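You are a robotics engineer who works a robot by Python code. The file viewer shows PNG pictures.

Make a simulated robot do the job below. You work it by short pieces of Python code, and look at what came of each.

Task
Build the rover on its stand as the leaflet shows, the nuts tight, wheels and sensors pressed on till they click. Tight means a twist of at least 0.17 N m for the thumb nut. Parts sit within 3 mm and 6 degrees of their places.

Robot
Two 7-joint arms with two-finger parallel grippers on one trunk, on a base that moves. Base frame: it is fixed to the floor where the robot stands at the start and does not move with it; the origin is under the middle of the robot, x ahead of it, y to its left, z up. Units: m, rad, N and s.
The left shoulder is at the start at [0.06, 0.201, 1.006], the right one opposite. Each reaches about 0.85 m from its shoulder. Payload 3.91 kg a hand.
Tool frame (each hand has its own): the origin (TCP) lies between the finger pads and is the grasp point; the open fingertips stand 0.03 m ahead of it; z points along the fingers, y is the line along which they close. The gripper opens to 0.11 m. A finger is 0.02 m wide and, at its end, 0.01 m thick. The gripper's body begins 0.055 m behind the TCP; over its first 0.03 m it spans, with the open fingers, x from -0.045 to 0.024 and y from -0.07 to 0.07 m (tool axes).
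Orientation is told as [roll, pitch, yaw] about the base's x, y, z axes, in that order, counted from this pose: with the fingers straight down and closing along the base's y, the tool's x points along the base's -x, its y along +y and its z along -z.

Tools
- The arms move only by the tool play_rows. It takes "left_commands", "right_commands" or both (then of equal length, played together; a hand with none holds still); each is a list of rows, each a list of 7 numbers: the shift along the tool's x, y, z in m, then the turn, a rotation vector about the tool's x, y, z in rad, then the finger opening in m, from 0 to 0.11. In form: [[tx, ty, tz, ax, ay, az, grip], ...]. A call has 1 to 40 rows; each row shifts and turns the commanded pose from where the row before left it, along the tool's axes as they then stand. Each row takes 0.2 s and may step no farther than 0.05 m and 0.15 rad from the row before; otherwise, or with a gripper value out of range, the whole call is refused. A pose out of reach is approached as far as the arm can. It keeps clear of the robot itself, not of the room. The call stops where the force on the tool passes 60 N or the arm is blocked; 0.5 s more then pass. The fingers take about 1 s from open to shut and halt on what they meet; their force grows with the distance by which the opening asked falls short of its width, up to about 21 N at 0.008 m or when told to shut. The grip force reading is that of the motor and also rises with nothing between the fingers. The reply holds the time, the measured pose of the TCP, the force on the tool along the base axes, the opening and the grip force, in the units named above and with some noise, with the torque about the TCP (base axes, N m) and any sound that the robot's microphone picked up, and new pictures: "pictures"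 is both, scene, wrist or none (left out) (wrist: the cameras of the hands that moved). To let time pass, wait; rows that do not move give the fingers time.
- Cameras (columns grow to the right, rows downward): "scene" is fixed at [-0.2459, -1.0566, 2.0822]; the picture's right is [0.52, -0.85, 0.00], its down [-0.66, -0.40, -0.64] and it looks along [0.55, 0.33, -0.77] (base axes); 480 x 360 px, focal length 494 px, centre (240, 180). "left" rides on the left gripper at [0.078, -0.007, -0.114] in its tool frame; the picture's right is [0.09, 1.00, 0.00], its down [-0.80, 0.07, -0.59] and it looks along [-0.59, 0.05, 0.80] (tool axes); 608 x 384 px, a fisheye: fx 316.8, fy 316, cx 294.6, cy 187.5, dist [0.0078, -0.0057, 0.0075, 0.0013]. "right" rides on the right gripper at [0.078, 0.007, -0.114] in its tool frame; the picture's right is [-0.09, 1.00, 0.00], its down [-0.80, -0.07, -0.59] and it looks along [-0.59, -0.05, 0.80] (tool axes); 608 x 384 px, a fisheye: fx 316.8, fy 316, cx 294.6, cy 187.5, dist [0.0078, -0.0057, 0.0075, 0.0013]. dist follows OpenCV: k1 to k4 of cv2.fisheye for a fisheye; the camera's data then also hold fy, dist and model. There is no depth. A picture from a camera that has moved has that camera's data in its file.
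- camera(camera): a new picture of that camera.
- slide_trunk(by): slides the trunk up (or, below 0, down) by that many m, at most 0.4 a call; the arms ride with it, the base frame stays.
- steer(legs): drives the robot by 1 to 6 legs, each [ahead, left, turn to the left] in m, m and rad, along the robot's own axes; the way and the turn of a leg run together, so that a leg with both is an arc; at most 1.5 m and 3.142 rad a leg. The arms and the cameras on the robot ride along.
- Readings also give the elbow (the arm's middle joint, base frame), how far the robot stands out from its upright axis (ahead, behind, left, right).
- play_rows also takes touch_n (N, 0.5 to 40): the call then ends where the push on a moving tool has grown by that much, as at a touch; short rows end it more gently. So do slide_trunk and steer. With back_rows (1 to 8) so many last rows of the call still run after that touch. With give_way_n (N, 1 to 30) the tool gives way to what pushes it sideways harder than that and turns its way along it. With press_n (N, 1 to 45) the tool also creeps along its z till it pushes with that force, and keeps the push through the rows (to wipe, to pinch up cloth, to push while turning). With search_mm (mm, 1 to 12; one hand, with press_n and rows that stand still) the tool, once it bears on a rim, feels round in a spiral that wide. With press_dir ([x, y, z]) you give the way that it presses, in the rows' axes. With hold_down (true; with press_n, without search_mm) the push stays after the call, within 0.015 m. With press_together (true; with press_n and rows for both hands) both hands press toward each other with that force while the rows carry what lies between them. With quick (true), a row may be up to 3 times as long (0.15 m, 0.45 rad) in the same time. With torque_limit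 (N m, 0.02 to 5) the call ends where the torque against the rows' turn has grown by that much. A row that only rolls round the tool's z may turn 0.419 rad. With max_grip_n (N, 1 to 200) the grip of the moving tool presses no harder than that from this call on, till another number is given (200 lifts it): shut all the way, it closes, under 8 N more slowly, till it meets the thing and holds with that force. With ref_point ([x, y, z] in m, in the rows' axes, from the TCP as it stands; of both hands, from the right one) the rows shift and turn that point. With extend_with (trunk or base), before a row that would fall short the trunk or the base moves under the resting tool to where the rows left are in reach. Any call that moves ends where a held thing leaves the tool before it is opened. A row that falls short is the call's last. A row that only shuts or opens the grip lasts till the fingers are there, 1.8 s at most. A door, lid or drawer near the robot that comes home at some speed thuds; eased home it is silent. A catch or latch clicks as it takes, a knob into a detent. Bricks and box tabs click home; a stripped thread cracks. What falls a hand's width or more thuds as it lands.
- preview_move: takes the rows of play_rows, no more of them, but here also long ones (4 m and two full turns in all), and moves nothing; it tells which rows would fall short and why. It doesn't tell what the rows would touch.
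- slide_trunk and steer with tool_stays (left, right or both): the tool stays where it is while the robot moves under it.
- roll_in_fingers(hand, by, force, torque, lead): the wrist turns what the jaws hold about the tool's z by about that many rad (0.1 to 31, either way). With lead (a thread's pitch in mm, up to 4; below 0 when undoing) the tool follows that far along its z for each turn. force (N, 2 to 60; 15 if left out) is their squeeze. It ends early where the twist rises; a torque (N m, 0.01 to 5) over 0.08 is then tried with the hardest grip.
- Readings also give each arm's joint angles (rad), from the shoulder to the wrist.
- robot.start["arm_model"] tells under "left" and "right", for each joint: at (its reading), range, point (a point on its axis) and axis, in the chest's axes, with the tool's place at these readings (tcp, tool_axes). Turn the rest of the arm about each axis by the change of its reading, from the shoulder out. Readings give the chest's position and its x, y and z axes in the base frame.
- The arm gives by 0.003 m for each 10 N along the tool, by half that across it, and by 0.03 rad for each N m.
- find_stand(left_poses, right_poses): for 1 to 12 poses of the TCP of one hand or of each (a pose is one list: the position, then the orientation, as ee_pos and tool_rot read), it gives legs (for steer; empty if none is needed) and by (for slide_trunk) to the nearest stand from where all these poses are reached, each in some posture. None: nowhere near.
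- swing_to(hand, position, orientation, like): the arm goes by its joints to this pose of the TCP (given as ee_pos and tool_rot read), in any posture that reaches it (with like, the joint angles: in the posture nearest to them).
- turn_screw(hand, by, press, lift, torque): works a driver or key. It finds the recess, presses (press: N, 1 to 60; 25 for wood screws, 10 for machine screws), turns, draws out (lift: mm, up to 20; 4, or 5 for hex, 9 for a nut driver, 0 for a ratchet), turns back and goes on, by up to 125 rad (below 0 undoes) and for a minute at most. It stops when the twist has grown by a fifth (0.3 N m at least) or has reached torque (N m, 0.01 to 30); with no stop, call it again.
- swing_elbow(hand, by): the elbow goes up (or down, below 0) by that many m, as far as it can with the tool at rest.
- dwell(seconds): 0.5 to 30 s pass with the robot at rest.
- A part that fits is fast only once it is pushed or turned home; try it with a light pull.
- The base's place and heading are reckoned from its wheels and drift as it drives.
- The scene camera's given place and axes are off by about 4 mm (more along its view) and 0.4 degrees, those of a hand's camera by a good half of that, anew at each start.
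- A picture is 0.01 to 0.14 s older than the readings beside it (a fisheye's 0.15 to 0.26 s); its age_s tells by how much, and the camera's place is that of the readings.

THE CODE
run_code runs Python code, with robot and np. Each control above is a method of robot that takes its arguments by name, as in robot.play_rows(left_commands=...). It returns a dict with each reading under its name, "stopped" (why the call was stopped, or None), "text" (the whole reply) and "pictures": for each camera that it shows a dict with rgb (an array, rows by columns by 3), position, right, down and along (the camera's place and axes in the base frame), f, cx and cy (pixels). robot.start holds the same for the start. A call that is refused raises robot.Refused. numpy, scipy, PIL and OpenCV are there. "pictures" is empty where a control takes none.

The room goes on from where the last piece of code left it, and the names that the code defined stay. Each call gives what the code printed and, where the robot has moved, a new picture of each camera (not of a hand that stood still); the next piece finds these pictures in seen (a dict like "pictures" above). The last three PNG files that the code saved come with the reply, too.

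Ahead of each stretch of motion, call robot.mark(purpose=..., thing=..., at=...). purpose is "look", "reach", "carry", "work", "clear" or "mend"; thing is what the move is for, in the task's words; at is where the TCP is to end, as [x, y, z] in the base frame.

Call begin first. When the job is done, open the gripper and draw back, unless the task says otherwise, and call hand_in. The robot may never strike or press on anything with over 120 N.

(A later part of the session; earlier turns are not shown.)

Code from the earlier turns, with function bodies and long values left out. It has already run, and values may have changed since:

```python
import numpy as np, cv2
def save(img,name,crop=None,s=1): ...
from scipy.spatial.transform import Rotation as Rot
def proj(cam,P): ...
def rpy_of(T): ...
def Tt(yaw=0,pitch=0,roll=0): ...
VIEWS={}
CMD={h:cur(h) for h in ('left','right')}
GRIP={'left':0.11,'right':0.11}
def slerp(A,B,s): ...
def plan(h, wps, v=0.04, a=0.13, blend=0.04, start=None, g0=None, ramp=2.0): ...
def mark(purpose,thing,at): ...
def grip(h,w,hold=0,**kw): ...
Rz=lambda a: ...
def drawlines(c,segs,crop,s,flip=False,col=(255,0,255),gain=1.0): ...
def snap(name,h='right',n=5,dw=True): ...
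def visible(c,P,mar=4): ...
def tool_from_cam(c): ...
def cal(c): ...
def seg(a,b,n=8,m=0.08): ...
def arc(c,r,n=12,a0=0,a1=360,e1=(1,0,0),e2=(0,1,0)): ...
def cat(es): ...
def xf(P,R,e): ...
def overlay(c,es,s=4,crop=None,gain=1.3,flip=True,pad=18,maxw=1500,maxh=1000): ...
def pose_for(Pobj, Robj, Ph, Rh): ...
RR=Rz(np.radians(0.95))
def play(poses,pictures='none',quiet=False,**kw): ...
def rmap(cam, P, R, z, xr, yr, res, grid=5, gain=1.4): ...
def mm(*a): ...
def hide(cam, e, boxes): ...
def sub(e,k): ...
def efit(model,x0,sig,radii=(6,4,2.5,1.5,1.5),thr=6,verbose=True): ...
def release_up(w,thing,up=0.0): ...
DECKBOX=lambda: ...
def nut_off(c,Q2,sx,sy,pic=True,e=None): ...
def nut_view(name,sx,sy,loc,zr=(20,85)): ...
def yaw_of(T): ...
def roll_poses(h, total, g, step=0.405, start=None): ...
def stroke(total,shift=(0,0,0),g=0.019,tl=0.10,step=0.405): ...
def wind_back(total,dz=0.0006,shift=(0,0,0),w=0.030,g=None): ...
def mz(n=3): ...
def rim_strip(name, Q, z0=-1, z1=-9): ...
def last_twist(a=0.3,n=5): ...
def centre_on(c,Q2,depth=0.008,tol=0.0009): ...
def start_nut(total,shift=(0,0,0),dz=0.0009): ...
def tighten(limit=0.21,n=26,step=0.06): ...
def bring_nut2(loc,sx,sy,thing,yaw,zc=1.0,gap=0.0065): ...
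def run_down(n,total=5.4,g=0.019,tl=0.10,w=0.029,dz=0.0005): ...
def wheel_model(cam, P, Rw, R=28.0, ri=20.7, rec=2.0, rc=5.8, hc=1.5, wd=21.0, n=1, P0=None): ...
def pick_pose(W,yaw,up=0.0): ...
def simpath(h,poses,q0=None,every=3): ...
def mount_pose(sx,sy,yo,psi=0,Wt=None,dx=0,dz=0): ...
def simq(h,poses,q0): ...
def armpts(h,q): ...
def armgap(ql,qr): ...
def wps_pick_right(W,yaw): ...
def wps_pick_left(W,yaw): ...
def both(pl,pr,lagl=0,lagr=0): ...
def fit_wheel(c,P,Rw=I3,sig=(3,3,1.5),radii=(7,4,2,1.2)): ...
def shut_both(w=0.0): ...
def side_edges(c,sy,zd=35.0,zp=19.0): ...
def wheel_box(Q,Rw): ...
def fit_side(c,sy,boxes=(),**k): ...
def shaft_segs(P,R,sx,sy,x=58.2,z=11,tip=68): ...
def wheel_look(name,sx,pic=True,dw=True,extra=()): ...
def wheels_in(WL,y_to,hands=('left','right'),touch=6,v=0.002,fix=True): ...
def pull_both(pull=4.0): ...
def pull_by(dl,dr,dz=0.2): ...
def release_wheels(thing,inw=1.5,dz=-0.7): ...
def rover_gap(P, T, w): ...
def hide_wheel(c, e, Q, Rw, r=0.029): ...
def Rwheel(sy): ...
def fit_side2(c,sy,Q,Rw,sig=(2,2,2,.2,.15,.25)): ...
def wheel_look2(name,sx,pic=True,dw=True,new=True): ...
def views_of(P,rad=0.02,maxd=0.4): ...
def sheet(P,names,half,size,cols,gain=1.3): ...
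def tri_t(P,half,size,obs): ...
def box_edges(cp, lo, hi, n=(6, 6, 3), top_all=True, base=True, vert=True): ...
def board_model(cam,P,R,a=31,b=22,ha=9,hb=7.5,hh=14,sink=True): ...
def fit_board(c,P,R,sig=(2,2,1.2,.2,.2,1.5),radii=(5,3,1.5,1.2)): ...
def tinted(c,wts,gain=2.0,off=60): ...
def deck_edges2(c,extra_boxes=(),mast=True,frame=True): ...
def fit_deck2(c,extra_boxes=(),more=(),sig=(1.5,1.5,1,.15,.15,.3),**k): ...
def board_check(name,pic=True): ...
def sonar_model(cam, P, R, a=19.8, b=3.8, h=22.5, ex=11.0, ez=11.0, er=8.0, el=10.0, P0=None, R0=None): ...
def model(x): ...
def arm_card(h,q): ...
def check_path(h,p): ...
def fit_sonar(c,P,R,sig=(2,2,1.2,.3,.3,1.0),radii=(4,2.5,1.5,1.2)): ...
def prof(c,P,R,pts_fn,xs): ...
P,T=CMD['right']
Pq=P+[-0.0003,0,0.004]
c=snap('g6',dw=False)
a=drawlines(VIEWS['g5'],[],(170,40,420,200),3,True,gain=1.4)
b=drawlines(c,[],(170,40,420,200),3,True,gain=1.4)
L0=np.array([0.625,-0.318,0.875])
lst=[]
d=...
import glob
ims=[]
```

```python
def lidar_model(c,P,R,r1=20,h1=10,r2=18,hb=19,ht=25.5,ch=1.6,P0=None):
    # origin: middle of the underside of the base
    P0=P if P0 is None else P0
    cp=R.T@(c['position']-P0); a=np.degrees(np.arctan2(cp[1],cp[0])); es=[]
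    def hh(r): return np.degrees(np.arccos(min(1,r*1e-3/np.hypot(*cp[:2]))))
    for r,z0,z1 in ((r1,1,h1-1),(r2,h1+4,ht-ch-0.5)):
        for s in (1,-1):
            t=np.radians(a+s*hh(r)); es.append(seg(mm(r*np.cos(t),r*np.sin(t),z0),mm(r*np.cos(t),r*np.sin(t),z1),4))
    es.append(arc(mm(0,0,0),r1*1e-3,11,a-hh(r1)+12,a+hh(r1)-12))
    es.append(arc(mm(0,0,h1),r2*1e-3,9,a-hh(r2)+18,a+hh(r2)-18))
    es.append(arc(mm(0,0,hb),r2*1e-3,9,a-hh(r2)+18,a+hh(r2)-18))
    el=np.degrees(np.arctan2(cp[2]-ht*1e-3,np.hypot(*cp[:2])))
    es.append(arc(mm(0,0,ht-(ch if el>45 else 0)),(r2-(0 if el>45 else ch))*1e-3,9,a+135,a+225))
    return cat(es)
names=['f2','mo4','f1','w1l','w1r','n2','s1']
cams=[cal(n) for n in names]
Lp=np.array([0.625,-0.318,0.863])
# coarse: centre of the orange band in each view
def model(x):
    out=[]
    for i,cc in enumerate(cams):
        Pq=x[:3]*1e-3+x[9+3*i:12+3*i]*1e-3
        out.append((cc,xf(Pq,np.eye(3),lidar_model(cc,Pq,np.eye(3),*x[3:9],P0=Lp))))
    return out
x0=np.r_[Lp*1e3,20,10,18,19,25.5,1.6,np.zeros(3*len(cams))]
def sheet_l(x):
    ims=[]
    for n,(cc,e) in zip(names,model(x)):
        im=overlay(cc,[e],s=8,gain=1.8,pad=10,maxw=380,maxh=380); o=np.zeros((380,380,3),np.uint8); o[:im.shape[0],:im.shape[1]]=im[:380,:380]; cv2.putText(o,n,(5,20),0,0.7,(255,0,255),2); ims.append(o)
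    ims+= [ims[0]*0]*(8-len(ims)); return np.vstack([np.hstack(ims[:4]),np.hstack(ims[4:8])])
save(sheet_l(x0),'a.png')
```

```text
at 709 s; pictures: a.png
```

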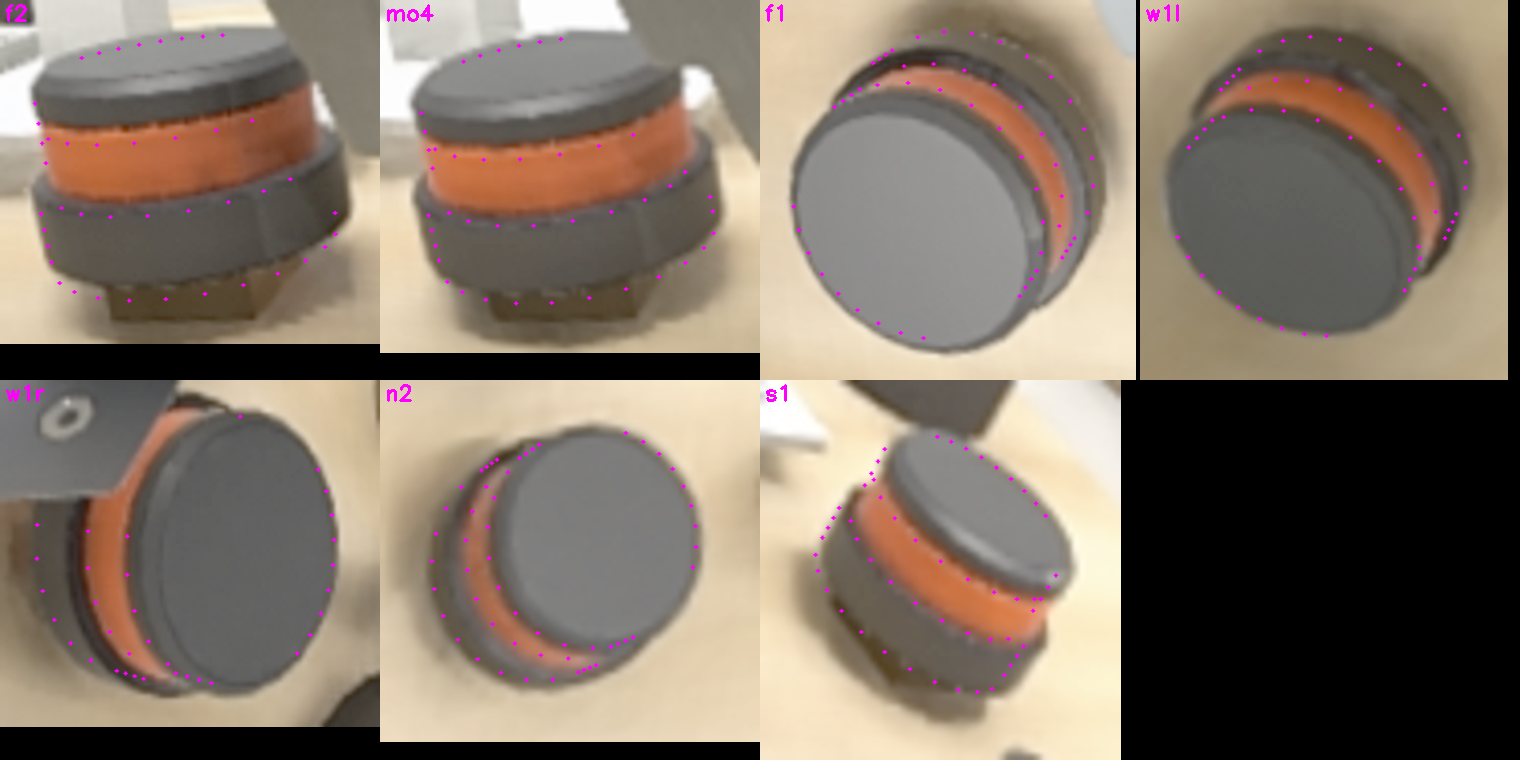

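```python
x0=np.r_[Lp*1e3+[0,0,1],21,10,18.3,19,25.5,1.6,np.zeros(3*len(cams))]
x,sd=efit(model,x0,np.r_[3,3,3,1.5,1.5,1.5,1.5,1.5,0.3,np.ones(3*len(cams))*1.2],radii=(5,3,2,1.5,1.2),thr=4)
print(x[:9].round(2),sd[:9].round(2)); print(x[9:].reshape(-1,3).round(1))
LM=dict(zip(('r1','h1','r2','hb','ht','ch'),x[3:9])); Lp=x[:3]*1e-3; xl=x
save(sheet_l(x),'a.png')
ims=[]
for i in (0,1,6):
    Pq=Lp+x[9+3*i:12+3*i]*1e-3
    ims.append(rmap(cams[i],np.r_[Pq[:2],Pq[2]-0.0095],np.eye(3),0,(-25,25),(-25,25),0.1,gain=2.0))
save(np.hstack(ims),'b.png')
```

```text
edges 322 of 378 median px 0.17 inliers 0.94
[ 624.58 -318.38  864.7    21.55   10.5    19.03   18.81   24.52    1.84] [0.5  0.49 0.59 0.09 0.15 0.09 0.16 0.21 0.23]
[[ 0.7 -0.4  0.5]
 [-0.1  0.1  0.5]
 [-0.6 -0.3  0.2]
 [-0.1  0.9 -0.7]
 [ 1.  -0.  -0. ]
 [-0.2  0.3 -0.3]
 [-0.8 -0.6 -0. ]]
at 709 s; pictures: a.png, b.png
```

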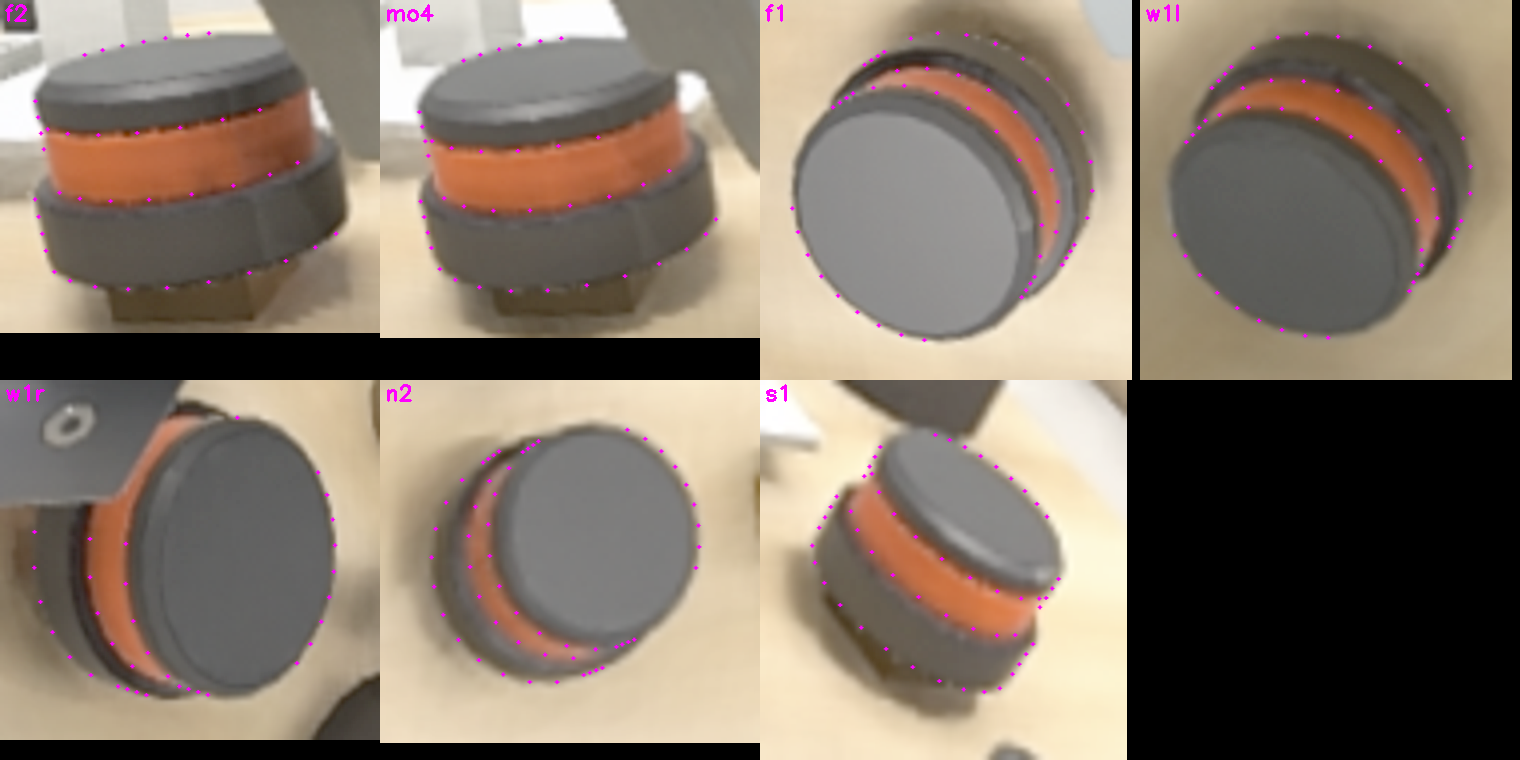

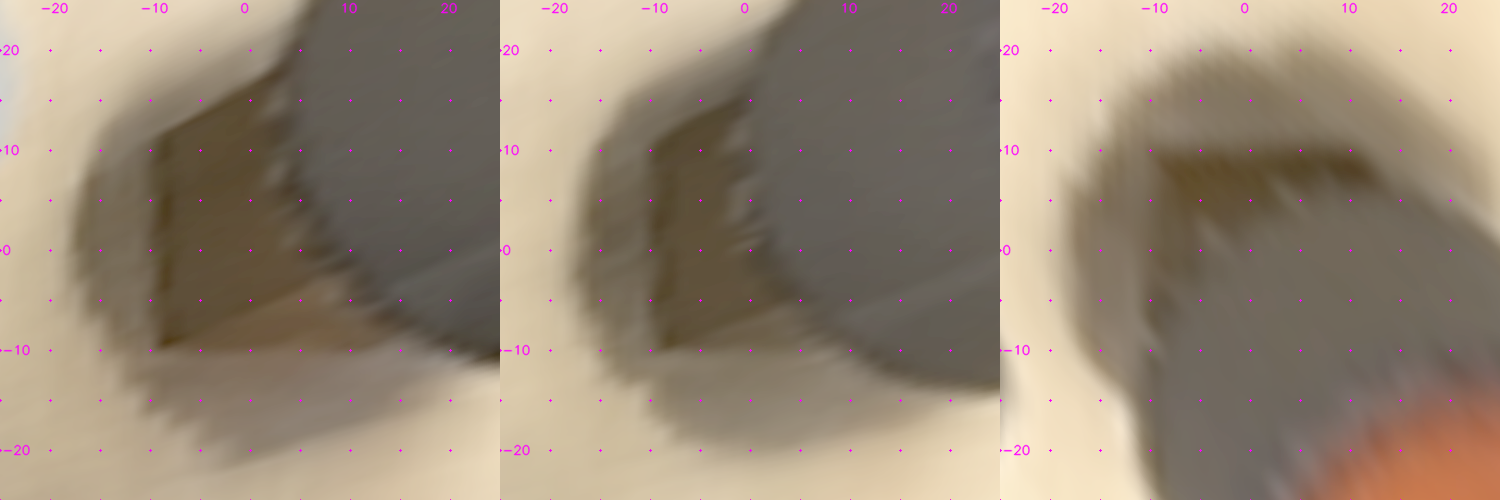

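```python
Tg=Tt(90,-15); Pg=np.array([Lp[0],Lp[1],0.8823])-Tg[:,2]*0.0253
P,T=CMD['right']
GR=GRIP['right']
p=plan('right',[(P+[0,0,0.05],T,0.048),(np.array([0.645,-0.12,1.015]),slerp(T,Tg,0.6),0.054),(Pg+[0,0,0.075],Tg,0.058),(Pg,Tg,0.058)],v=0.04,blend=0.04,g0=0.047)
ok=check_path('right',p); print(Pg,ok)
print(np.array([q[0] for q in p]).round(3)[:6])
if ok:
    release_up(0.047,'the range sensor')
    k=4
    r=play({'right':p[:k]},quiet=True) if False else None
    mark('reach','the lidar',Pg)
    r=play({'right':p})
    c=snap('h1'); cl=snap('h1l','left',dw=False)
    save(drawlines(c,[],(200,50,400,220),6,True,gain=1.6),'a.png')
    save(drawlines(cl,[],(170,0,410,130),6,True,gain=1.5),'b.png')
```

```text
rows 18 margin 0.46 err 0.0 end q [ 0.74  0.48 -0.55  1.74  0.44  0.86 -2.54] hand-card 0.032 arm-card 0.085
every row is in reach
[ 0.6246 -0.3249  0.9067] True
[[ 0.667  0.118  0.974]
 [ 0.667  0.116  1.002]
 [ 0.664  0.088  1.014]
 [ 0.661  0.057  1.014]
 [ 0.658  0.027  1.014]
 [ 0.656 -0.004  1.015]]
right aim [ 0.6246 -0.3249  0.9067] err mm [3.1 0.6 4.4] deg [-0.1   0.28 -0.03]
right P [ 0.6277 -0.3243  0.9111] rpy [  0.3 -14.9  89.9] F [ 0.4 -0.4 -0.9] M [0.02 0.02 0.03] w 0.0578 g 0.0 q [ 0.72  0.47 -0.57  1.74  0.43  0.87 -2.53]
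t 714.2 ["right joints allow a turn about the tool's z of: [6.109, -1.571]"]
at 715 s; pictures: scene, right, a.png, b.png
```

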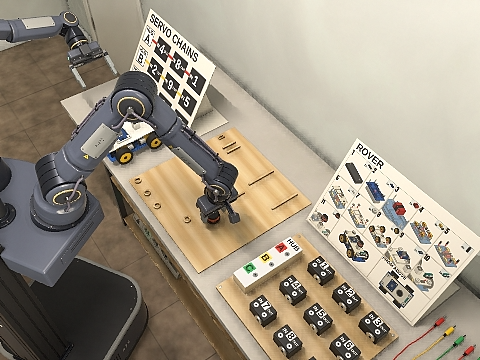

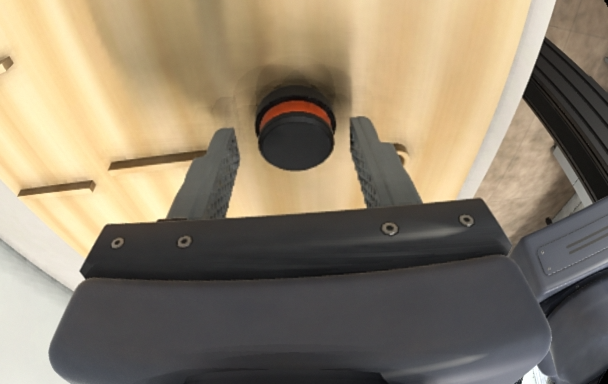

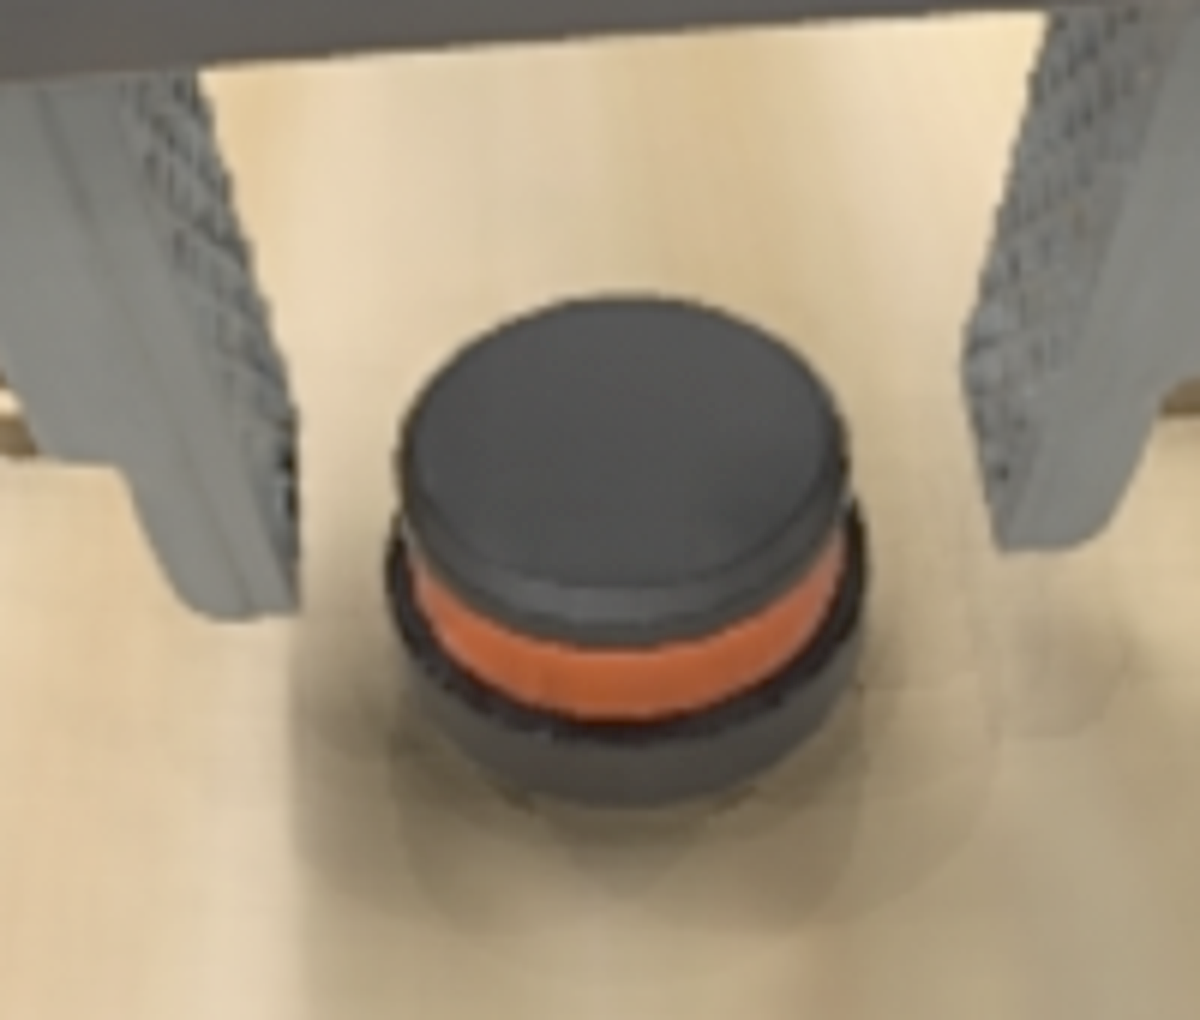

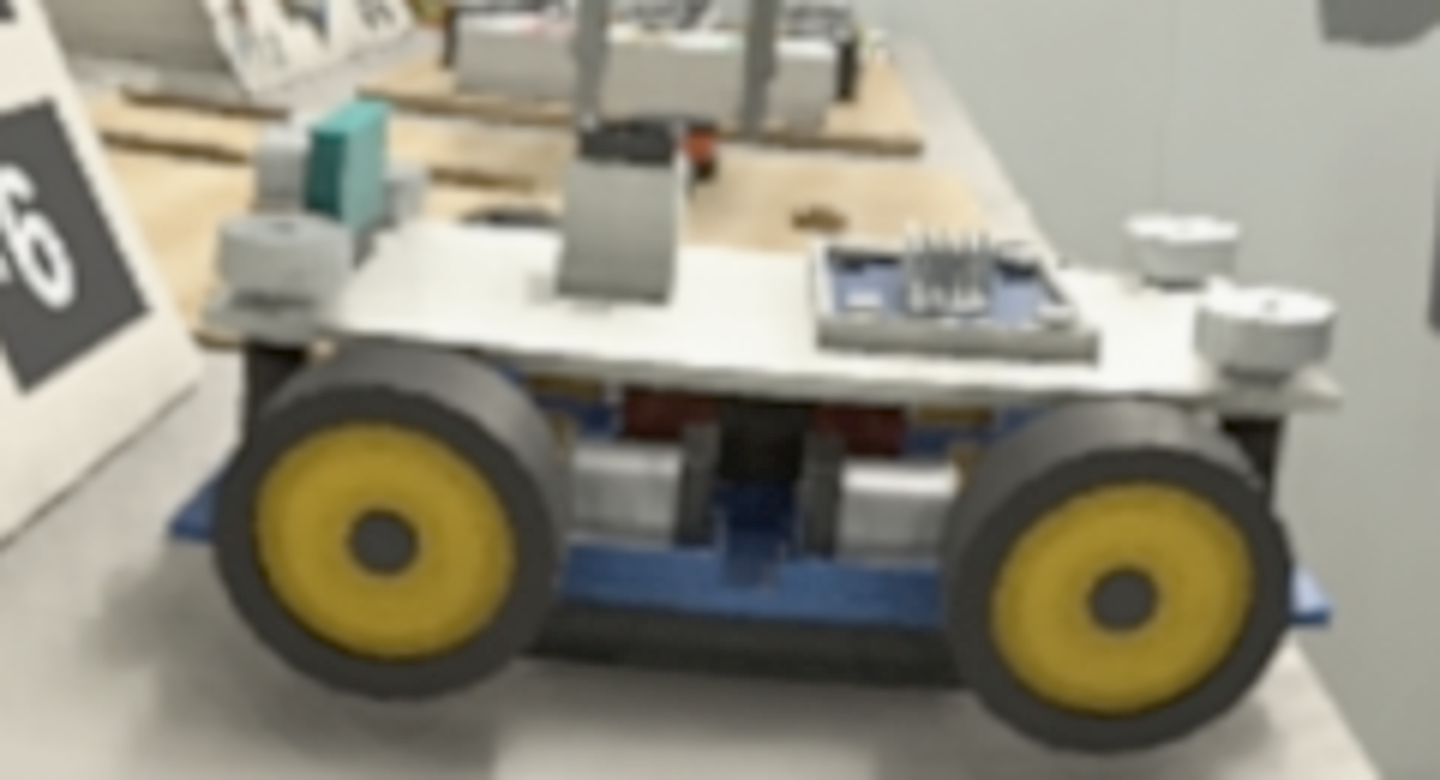

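```python
def fit_lidar(c,P,R=np.eye(3),sig=(2.5,2.5,2.5,.2,.2),radii=(6,4,2.5,1.5,1.2),boxes=()):
    e=lidar_model(c,P,R,**LM)
    if boxes: e=sub(e,hide(c,xf(P,R,e),list(boxes)))
    def RT(x): return x[:3]*1e-3,Rot.from_rotvec(np.radians([x[3],x[4],0])).as_matrix()@R
    x,sd=efit(lambda x:[(c,xf(*RT(x),e))],np.r_[P*1e3,0,0],sig,radii=radii,thr=4); P,R=RT(x)
    print('lidar',x.round(2),sd.round(2),'in tool',(c['T'].T@(P-c['P'])*1e3).round(2)); return P,R,xf(P,R,e)
c=VIEWS['h1']; print(c['P'],c['fk'][0] if isinstance(c['fk'],tuple) else c['fk'],tool_from_cam(c)[0],CMD['right'][0])
cc=cal('h1'); Pl,Rl,e=fit_lidar(cc,Lp,sig=(1.5,1.5,1.2,.2,.2))
print('wanted in tool',(Tg.T@(Lp-Pg)*1e3).round(2), 'cal P',cc['P'])
want=Pl-Lp+Pg; print('hand should move',((want-cc['P'])*1e3).round(2))
save(overlay(cc,[e],s=7,gain=1.7,pad=40),'a.png')
```

```text
[ 0.6276 -0.3243  0.9111] [ 0.6258 -0.3263  0.9121] [ 0.6258 -0.3238  0.9106] [ 0.6262 -0.3248  0.9092]
edges 52 of 54 median px 0.21 inliers 0.92
lidar [ 625.56 -316.72  864.93    0.02   -0.01] [0.09 0.3  0.36 0.18 0.19] in tool [ 4.66  1.33 46.4 ]
wanted in tool [ 4.56  0.   42.3 ] cal P [ 0.6271 -0.3242  0.911 ]
hand should move [-1.52  0.89 -3.98]
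at 715 s; pictures: a.png
```

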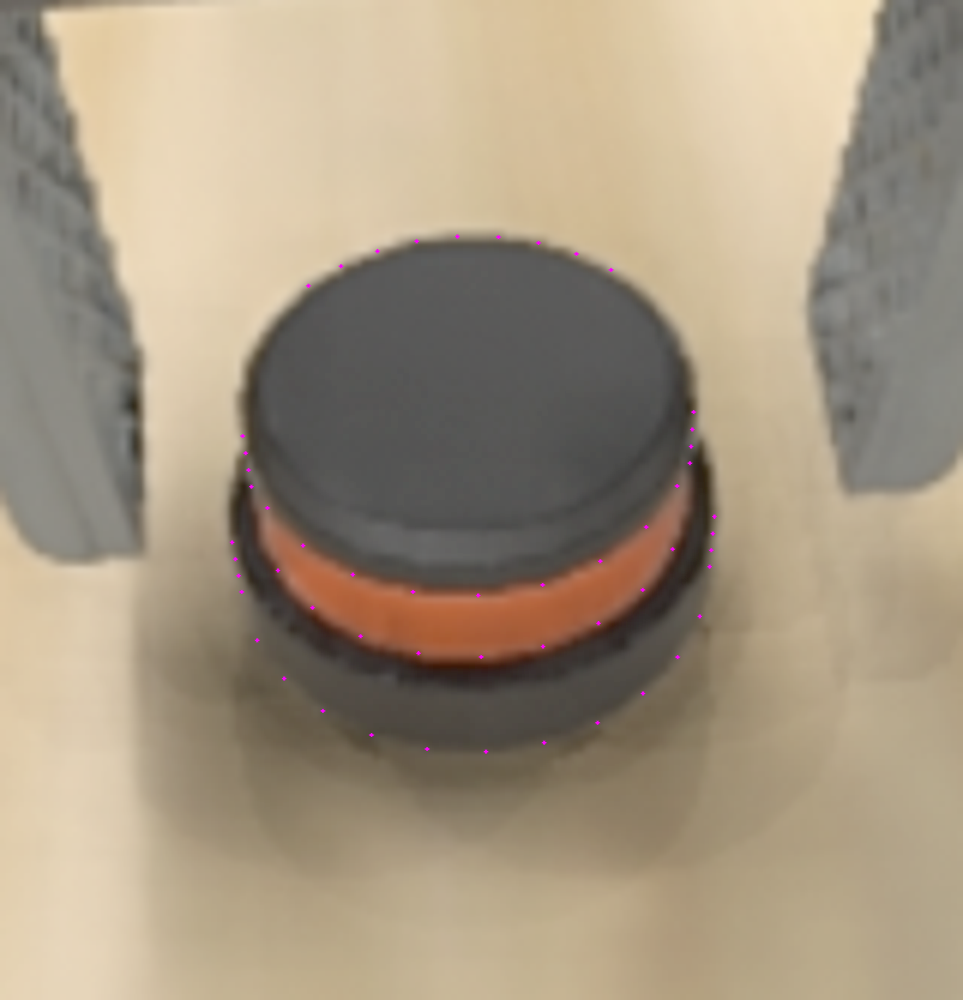

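```python
P,T=CMD['right']; Pn=P+mm(-1.7,0.6,-3.8)
mark('reach','the lidar',Pg)
r=play({'right':[(P+0.5*(Pn-P),Tg,0.054),(Pn,Tg,0.05)]})
c=snap('h2'); cc=cal('h2'); Pl,Rl,e=fit_lidar(cc,Lp,sig=(1.5,1.5,1.2,.2,.2))
print('tip above base underside mm',((cc['P']+cc['T'][:,2]*0.03)[2]-Pl[2])*1e3, 'yaw',yaw_of(cc['T']) if True else 0)
save(overlay(cc,[e],s=7,gain=1.7,pad=40),'a.png')
```

```text
right aim [ 0.6245 -0.3242  0.9054] err mm [-0.2 -1.7  0.8] deg [ 0.3  -0.   -0.16]
right P [ 0.6243 -0.3259  0.9062] rpy [  0.  -15.3  89.8] F [-0.5  0.4 -0.4] M [0.04 0.02 0.  ] w 0.05 g 0.1 q [ 0.74  0.48 -0.56  1.75  0.45  0.86 -2.55]
t 715.7 ["right joints allow a turn about the tool's z of: [6.109, -1.571]"]
edges 51 of 54 median px 0.22 inliers 0.9
lidar [ 625.32 -319.1   864.13    0.      0.  ] [0.1  0.29 0.34 0.19 0.19] in tool [ 4.44 -0.98 42.  ]
tip above base underside mm 12.745480332757907 yaw 89.83982268933323
at 716 s; pictures: scene, right, a.png
```

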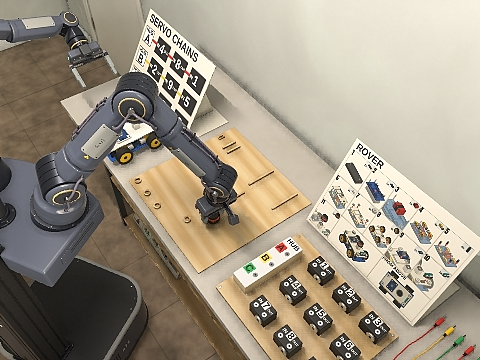

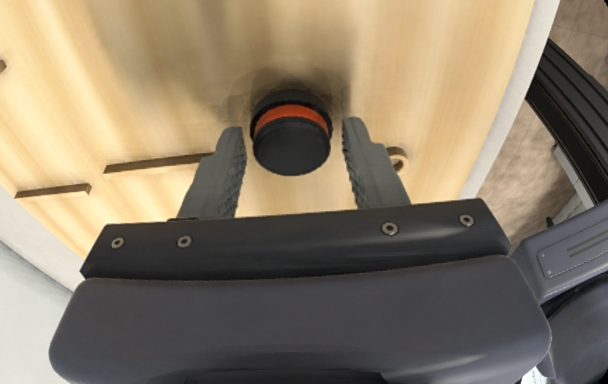

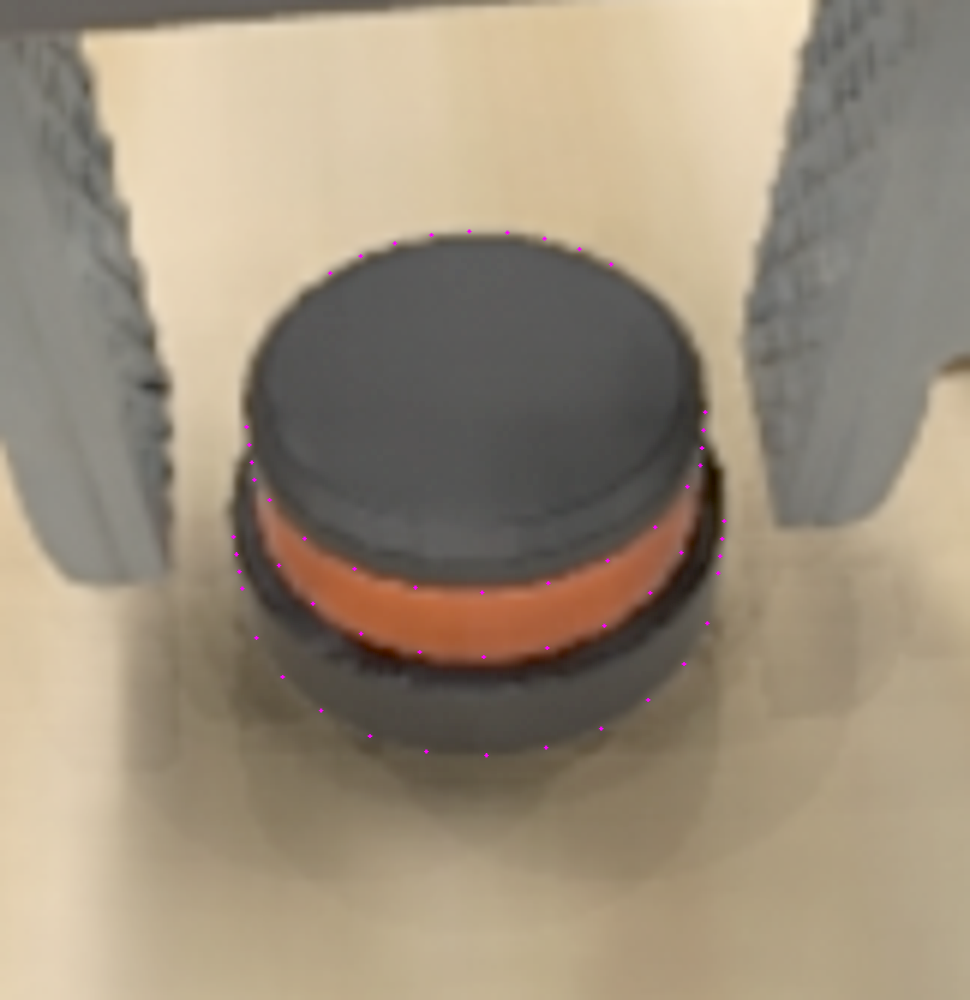

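```python
r=grip('right',0.0)
c=snap('h3'); cc=cal('h3'); Pl,Rl,e=fit_lidar(cc,cc['P']+cc['T']@mm(4.44,-0.6,42),sig=(1,1,1,1,1))
Hl=(cc['T'].T@(Pl-cc['P']),Tg.T@Rz(0))
save(overlay(cc,[e],s=7,gain=1.7,pad=40),'a.png')
# hover pose: base underside 10.5 mm above the socket's top
Pdk=np.array([0.5768,0.1171,0.9135]); Rt=RR@Rz(np.radians(90+0.05))
Pp,Tp=pose_for(Pdk+RR@mm(30.3,0,32.7+10.5),Rt,*Hl); print(Pp,np.degrees(rpy_of(Tp)))
P,T=CMD['right']
p=plan('right',[(P+[0,0,0.075],T,0.0),(np.array([0.62,-0.10,1.045]),slerp(T,Tp,0.6)),(Pp+[0,0,0.045],Tp),(Pp,Tp)],v=0.04,blend=0.04)
ok=check_path('right',p); print(np.array([q[0] for q in p]).round(3))
```

```text
right aim [ 0.6244 -0.3249  0.9057] err mm [ 0.4 -1.1  1. ] deg [ 0.25  0.11 -0.1 ]
right P [ 0.6247 -0.326   0.9067] rpy [  0.1 -15.3  89.8] F [-0.4 -0.2  0.3] M [-0.01  0.02  0.02] w 0.0378 g 21.2 q [ 0.74  0.48 -0.56  1.75  0.44  0.87 -2.55]
t 717.2 ["right joints allow a turn about the tool's z of: [6.109, -1.571]"]
edges 34 of 54 median px 0.18 inliers 0.97
lidar [ 624.57 -318.13  864.73    0.08    0.07] [0.21 0.39 0.38 0.46 0.6 ] in tool [ 4.06 -0.12 42.44]
[0.6142 0.1176 0.9987] [   0.  -15. -179.]
rows 18 margin 0.47 err 0.0 end q [-0.16  0.66 -0.08  1.57 -0.15  1.17 -2.41] hand-card 0.09 arm-card 0.143
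every row is in reach
[[ 0.624 -0.325  0.916]
 [ 0.624 -0.325  0.944]
 [ 0.624 -0.313  0.979]
 [ 0.624 -0.284  0.992]
 [ 0.623 -0.255  1.001]
 [ 0.622 -0.226  1.009]
 [ 0.622 -0.197  1.017]
 [ 0.621 -0.168  1.026]
 [ 0.621 -0.138  1.034]
 [ 0.62  -0.107  1.041]
 [ 0.619 -0.071  1.045]
 [ 0.618 -0.034  1.045]
 [ 0.617  0.004  1.044]
 [ 0.616  0.042  1.044]
 [ 0.615  0.08   1.044]
 [ 0.614  0.115  1.035]
 [ 0.614  0.118  1.008]
 [ 0.614  0.118  0.999]]
at 718 s; pictures: scene, right, a.png
```

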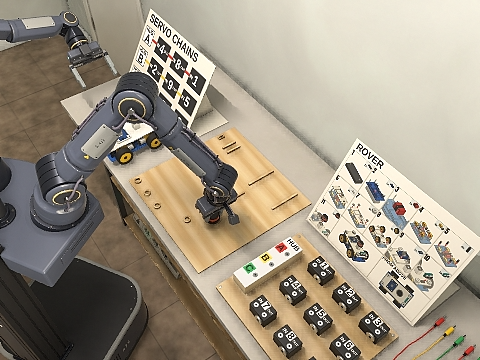

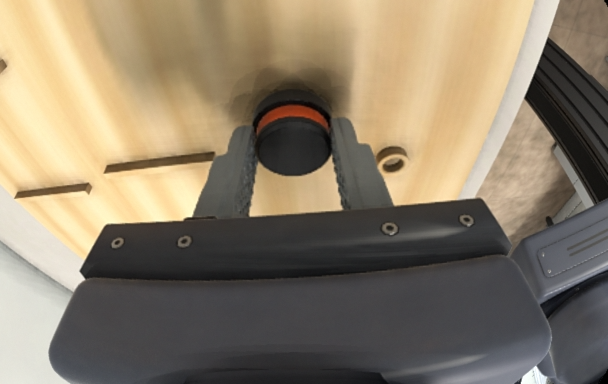

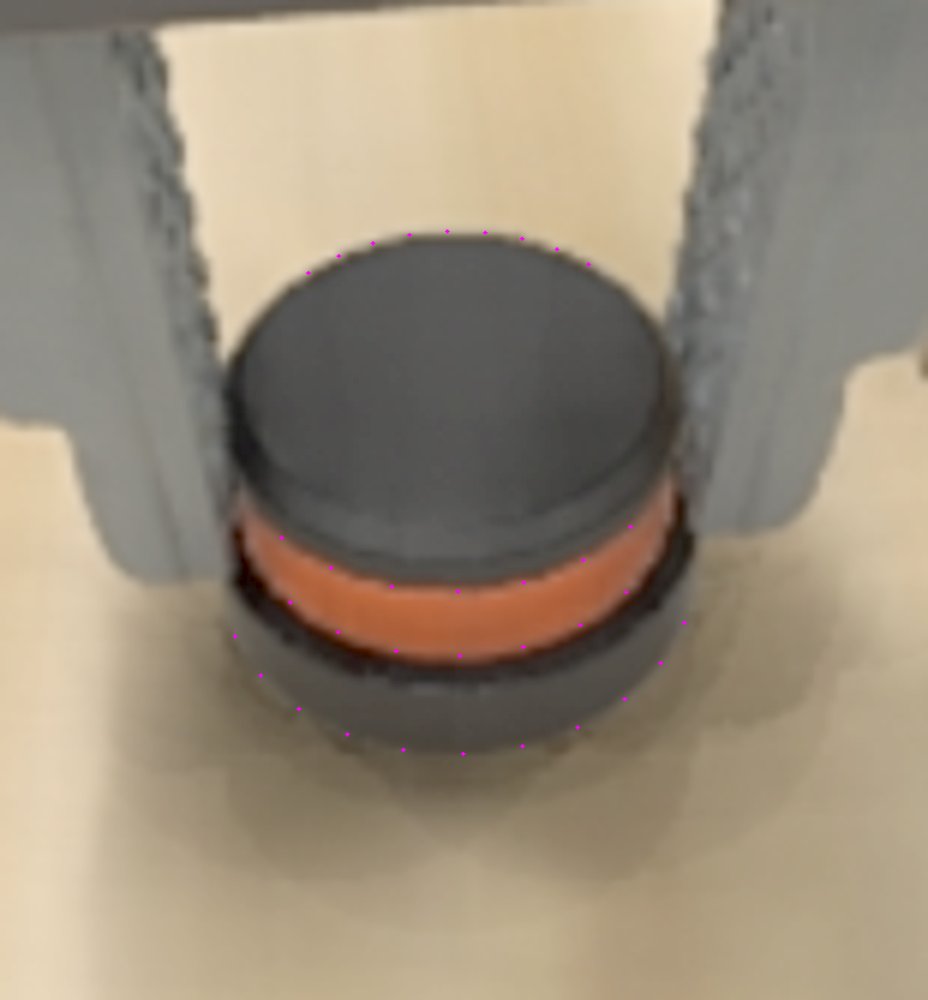

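```python
Pp,Tp=pose_for(Pdk+RR@mm(30.1,0,32.7+12.5),Rt,*Hl)
P,T=CMD['right']
p=plan('right',[(P+[0,0,0.075],T,0.0),(np.array([0.62,-0.10,1.04]),slerp(T,Tp,0.6)),(Pp+[0,0,0.04],Tp),(Pp,Tp)],v=0.04,blend=0.04,ramp=3.0)
ok=check_path('right',p)
if ok:
    mark('carry','the lidar',Pp-[0,0,0.0125])
    r=play({'right':p})
    c=snap('h4'); cl=snap('h4l','left',dw=False)
    save(drawlines(c,[],(170,10,420,200),6,True,gain=1.5),'a.png')
    save(drawlines(cl,[],(265,65,355,145),12,True,gain=1.6),'b.png')
```

```text
rows 19 margin 0.47 err 0.0 end q [-0.17  0.65 -0.08  1.57 -0.15  1.18 -2.41] hand-card 0.091 arm-card 0.144
every row is in reach
right aim [0.614  0.1176 1.0007] err mm [-1.9 -0.2  1. ] deg [ 0.22 -0.21 -0.41]
right P [0.612  0.1174 1.0017] rpy [  -0.2  -14.8 -179.4] F [-0.3 -0.6  0. ] M [-0.04 -0.01 -0.01] w 0.0378 g 21.4 q [-0.17  0.64 -0.08  1.58 -0.15  1.17 -2.4 ]
t 722.5 ["right joints allow a turn about the tool's z of: [6.283, -1.222]"]
at 723 s; pictures: scene, right, a.png, b.png
```

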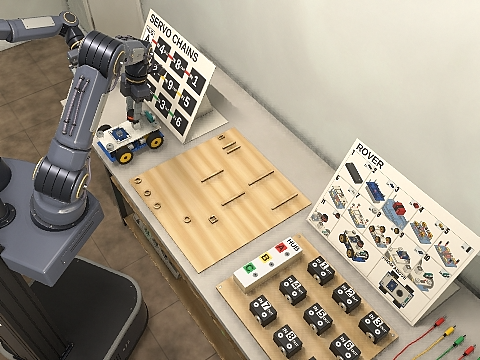

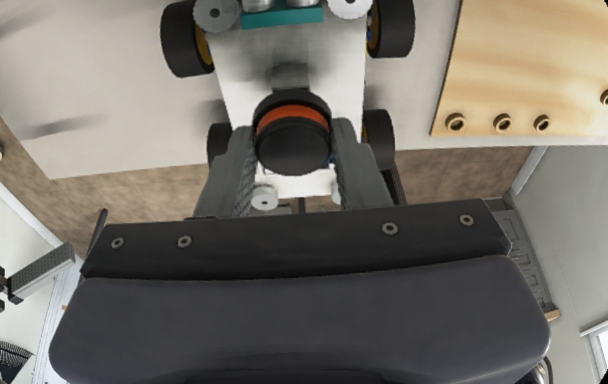

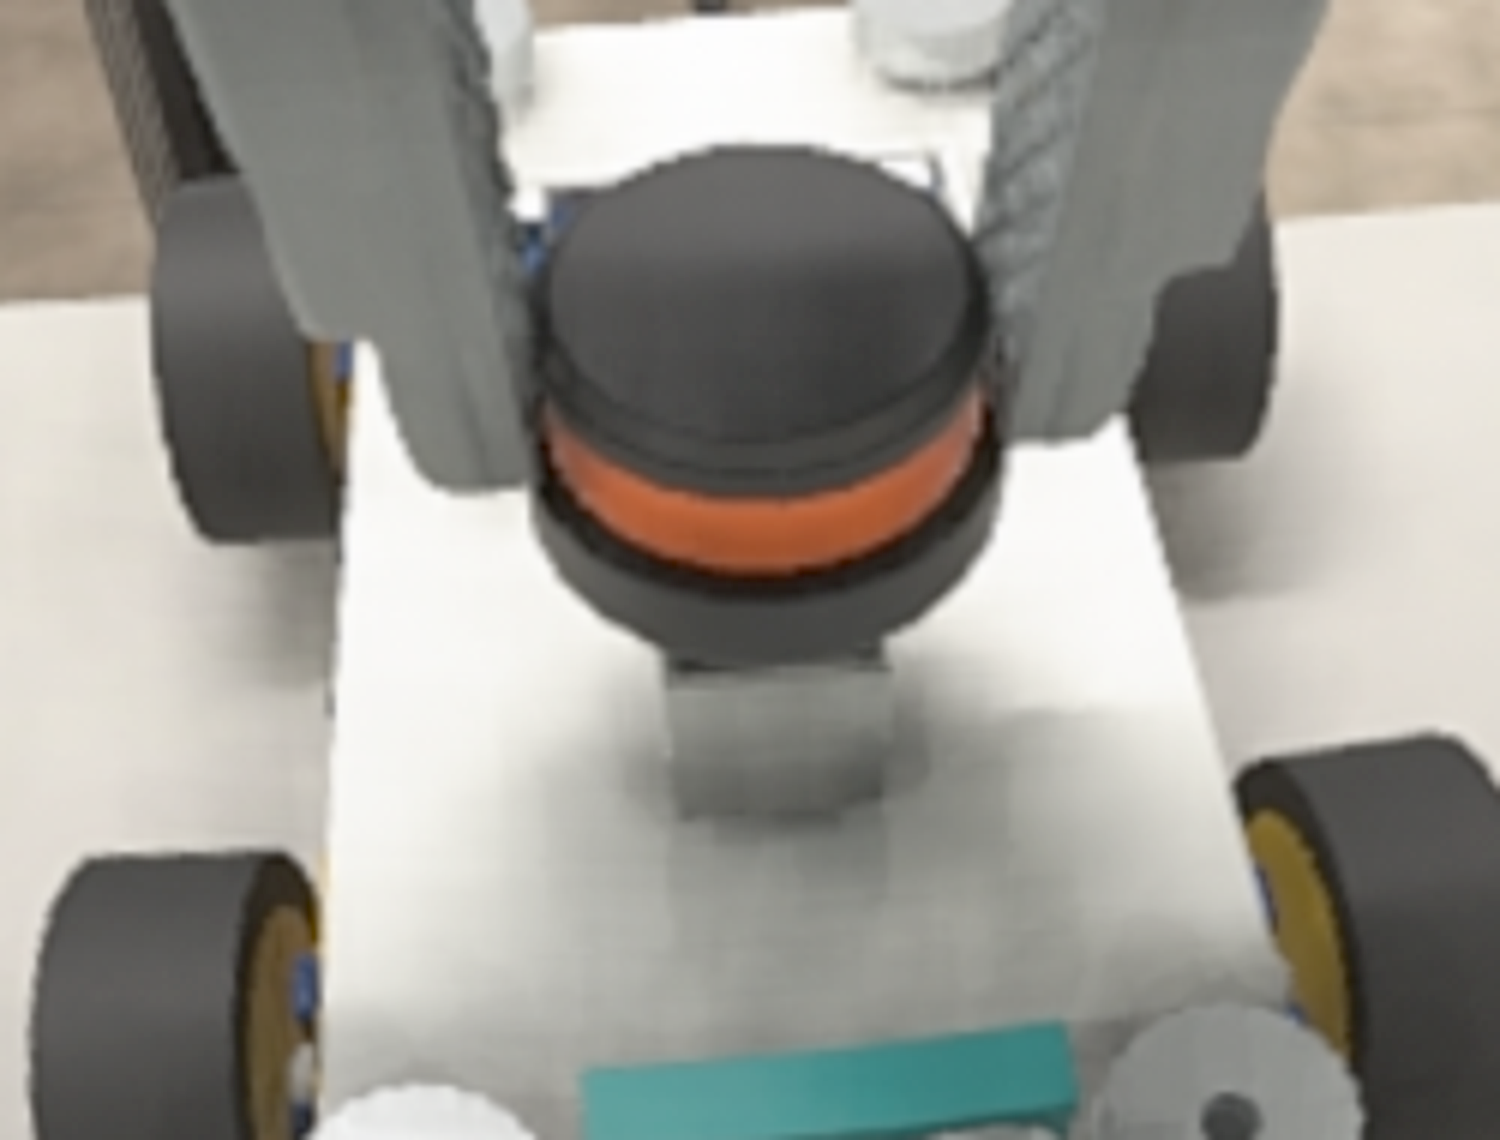

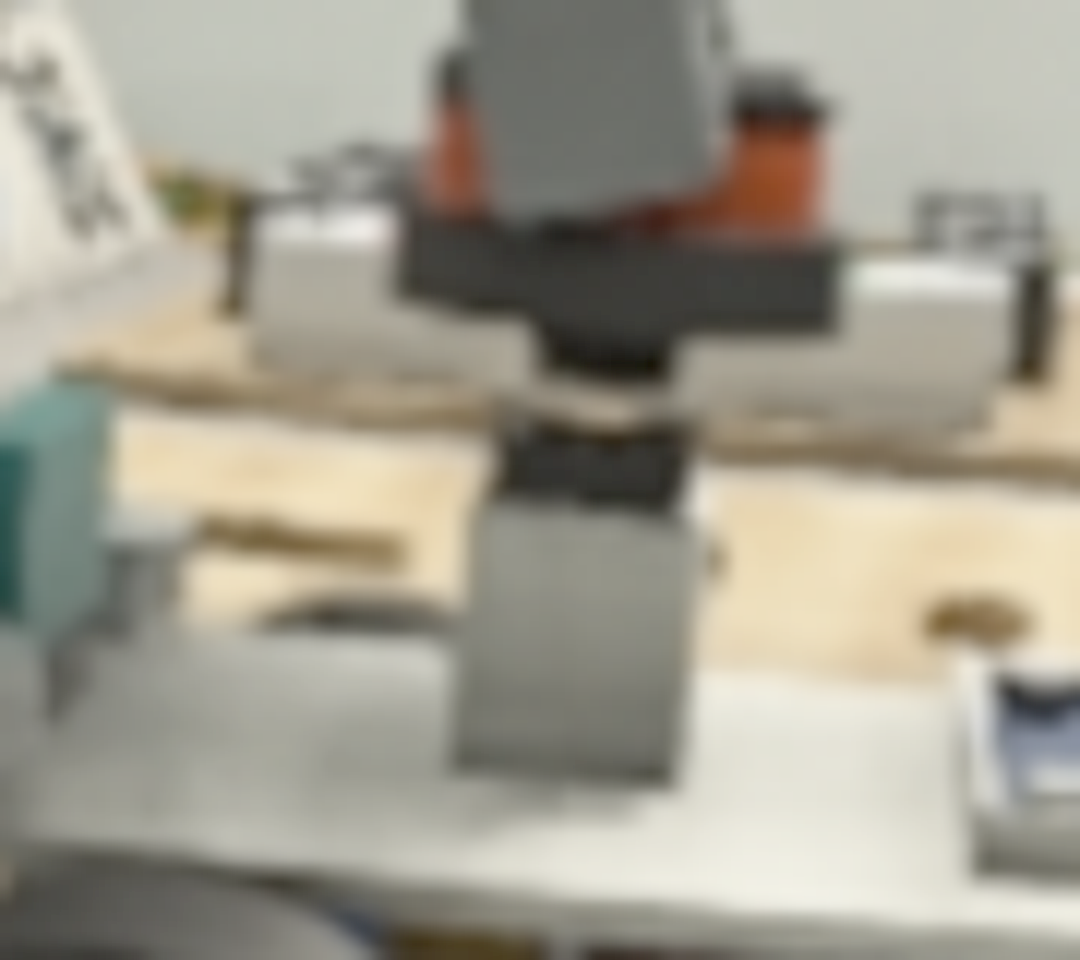

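```python
def mast_edges(c,Pd,Rd,mx=30.15):
    cp=Rd.T@(c['position']-Pd)*1e3
    return cat(box_edges(cp,(mx-11,-11,0),(mx+11,11,26),(5,5,6),False,True,True))
cr=cal('h4'); cl=cal('h4l')
Pl,Rl,el=fit_lidar(cr,cr['P']+cr['T']@Hl[0],cr['T']@Hl[1],sig=(1,1,1,.3,.3),radii=(4,2.5,1.5,1.2))
lb=[(Pl,Rl,mm(-22,-22,-6),mm(22,22,25))]
sb=[(Pdk,RR,mm(79,-21,0),mm(98,21,29))]
me=mast_edges(cr,Pdk,RR); me=sub(me,hide(cr,xf(Pdk,RR,me),lb))
Pd,Rd,ed=fit_deck2(cr,lb+sb,more=[me],mast=False)
print('right view: lidar in deck',(Rd.T@(Pl-Pd)*1e3).round(2))
save(overlay(cr,[el,ed],s=5,crop=(170,0,420,215),gain=1.4),'a.png')
# left view: side map in the plane of the mast's middle
fb=[(Pl,Rl,mm(-22,-22,-6),mm(22,22,25))]
Pd2,Rd2,ed2=fit_deck2(cl,sb,more=[mast_edges(cl,Pdk+[0,0,0.003],RR)],mast=False)
Pl0=Pd2+Rd2@Rd.T@(Pl-Pd)
def side_l(c,P,R):
    cp=R.T@(c['position']-P); a=np.degrees(np.arctan2(cp[1],cp[0])); es=[]
    for r,z0,z1 in ((LM['r1'],1.5,8.5),(LM['r2'],12.5,21)):
        h=np.degrees(np.arccos(r*1e-3/np.hypot(*cp[:2])))
        for s in (1,-1):
            t=np.radians(a+s*h); es.append(seg(mm(r*np.cos(t),r*np.sin(t),z0),mm(r*np.cos(t),r*np.sin(t),z1),5))
    for s in (1,-1): es.append(arc(mm(0,0,0),LM['r1']*1e-3,4,a+s*30,a+s*65))
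    return cat(es)
e2=side_l(cl,Pl0,Rd2)
x,sd=efit(lambda x:[(cl,xf(Pl0+Rd2@(x*1e-3),Rd2,e2))],np.zeros(3),(2,0.3,2),radii=(3,2,1.5,1.2),thr=4)
Pl2=Pl0+Rd2@(x*1e-3); print('left view: lidar in deck',(Rd2.T@(Pl2-Pd2)*1e3).round(2),sd.round(2))
save(overlay(cl,[xf(Pl2,Rd2,e2),ed2],s=12,crop=(255,60,365,145),gain=1.5),'b.png')
print('cam in deck',(Rd2.T@(cl['position']-Pd2)*1e3).round(1))
```

```text
edges 34 of 54 median px 0.18 inliers 0.97
lidar [605.2  117.72 959.82   0.    -0.07] [0.32 0.14 0.36 0.28 0.26] in tool [ 4.1  -0.12 42.37]
edges 52 of 95 median px 0.32 inliers 0.81
deck [575.56 117.22 914.66  -0.05   0.06   0.72] [0.24 0.13 0.3  0.14 0.12 0.14]
right view: lidar in deck [29.6   0.09 45.19]
edges 61 of 93 median px 0.54 inliers 0.67
deck [576.02 115.13 914.45   0.13  -0.09   0.9 ] [0.23 1.26 0.33 0.14 0.12 0.28]
edges 28 of 28 median px 0.15 inliers 0.96
left view: lidar in deck [28.83  0.04 47.23] [0.18 0.3  0.25]
cam in deck [  6.2 360.   87.7]
at 723 s; pictures: a.png, b.png
```

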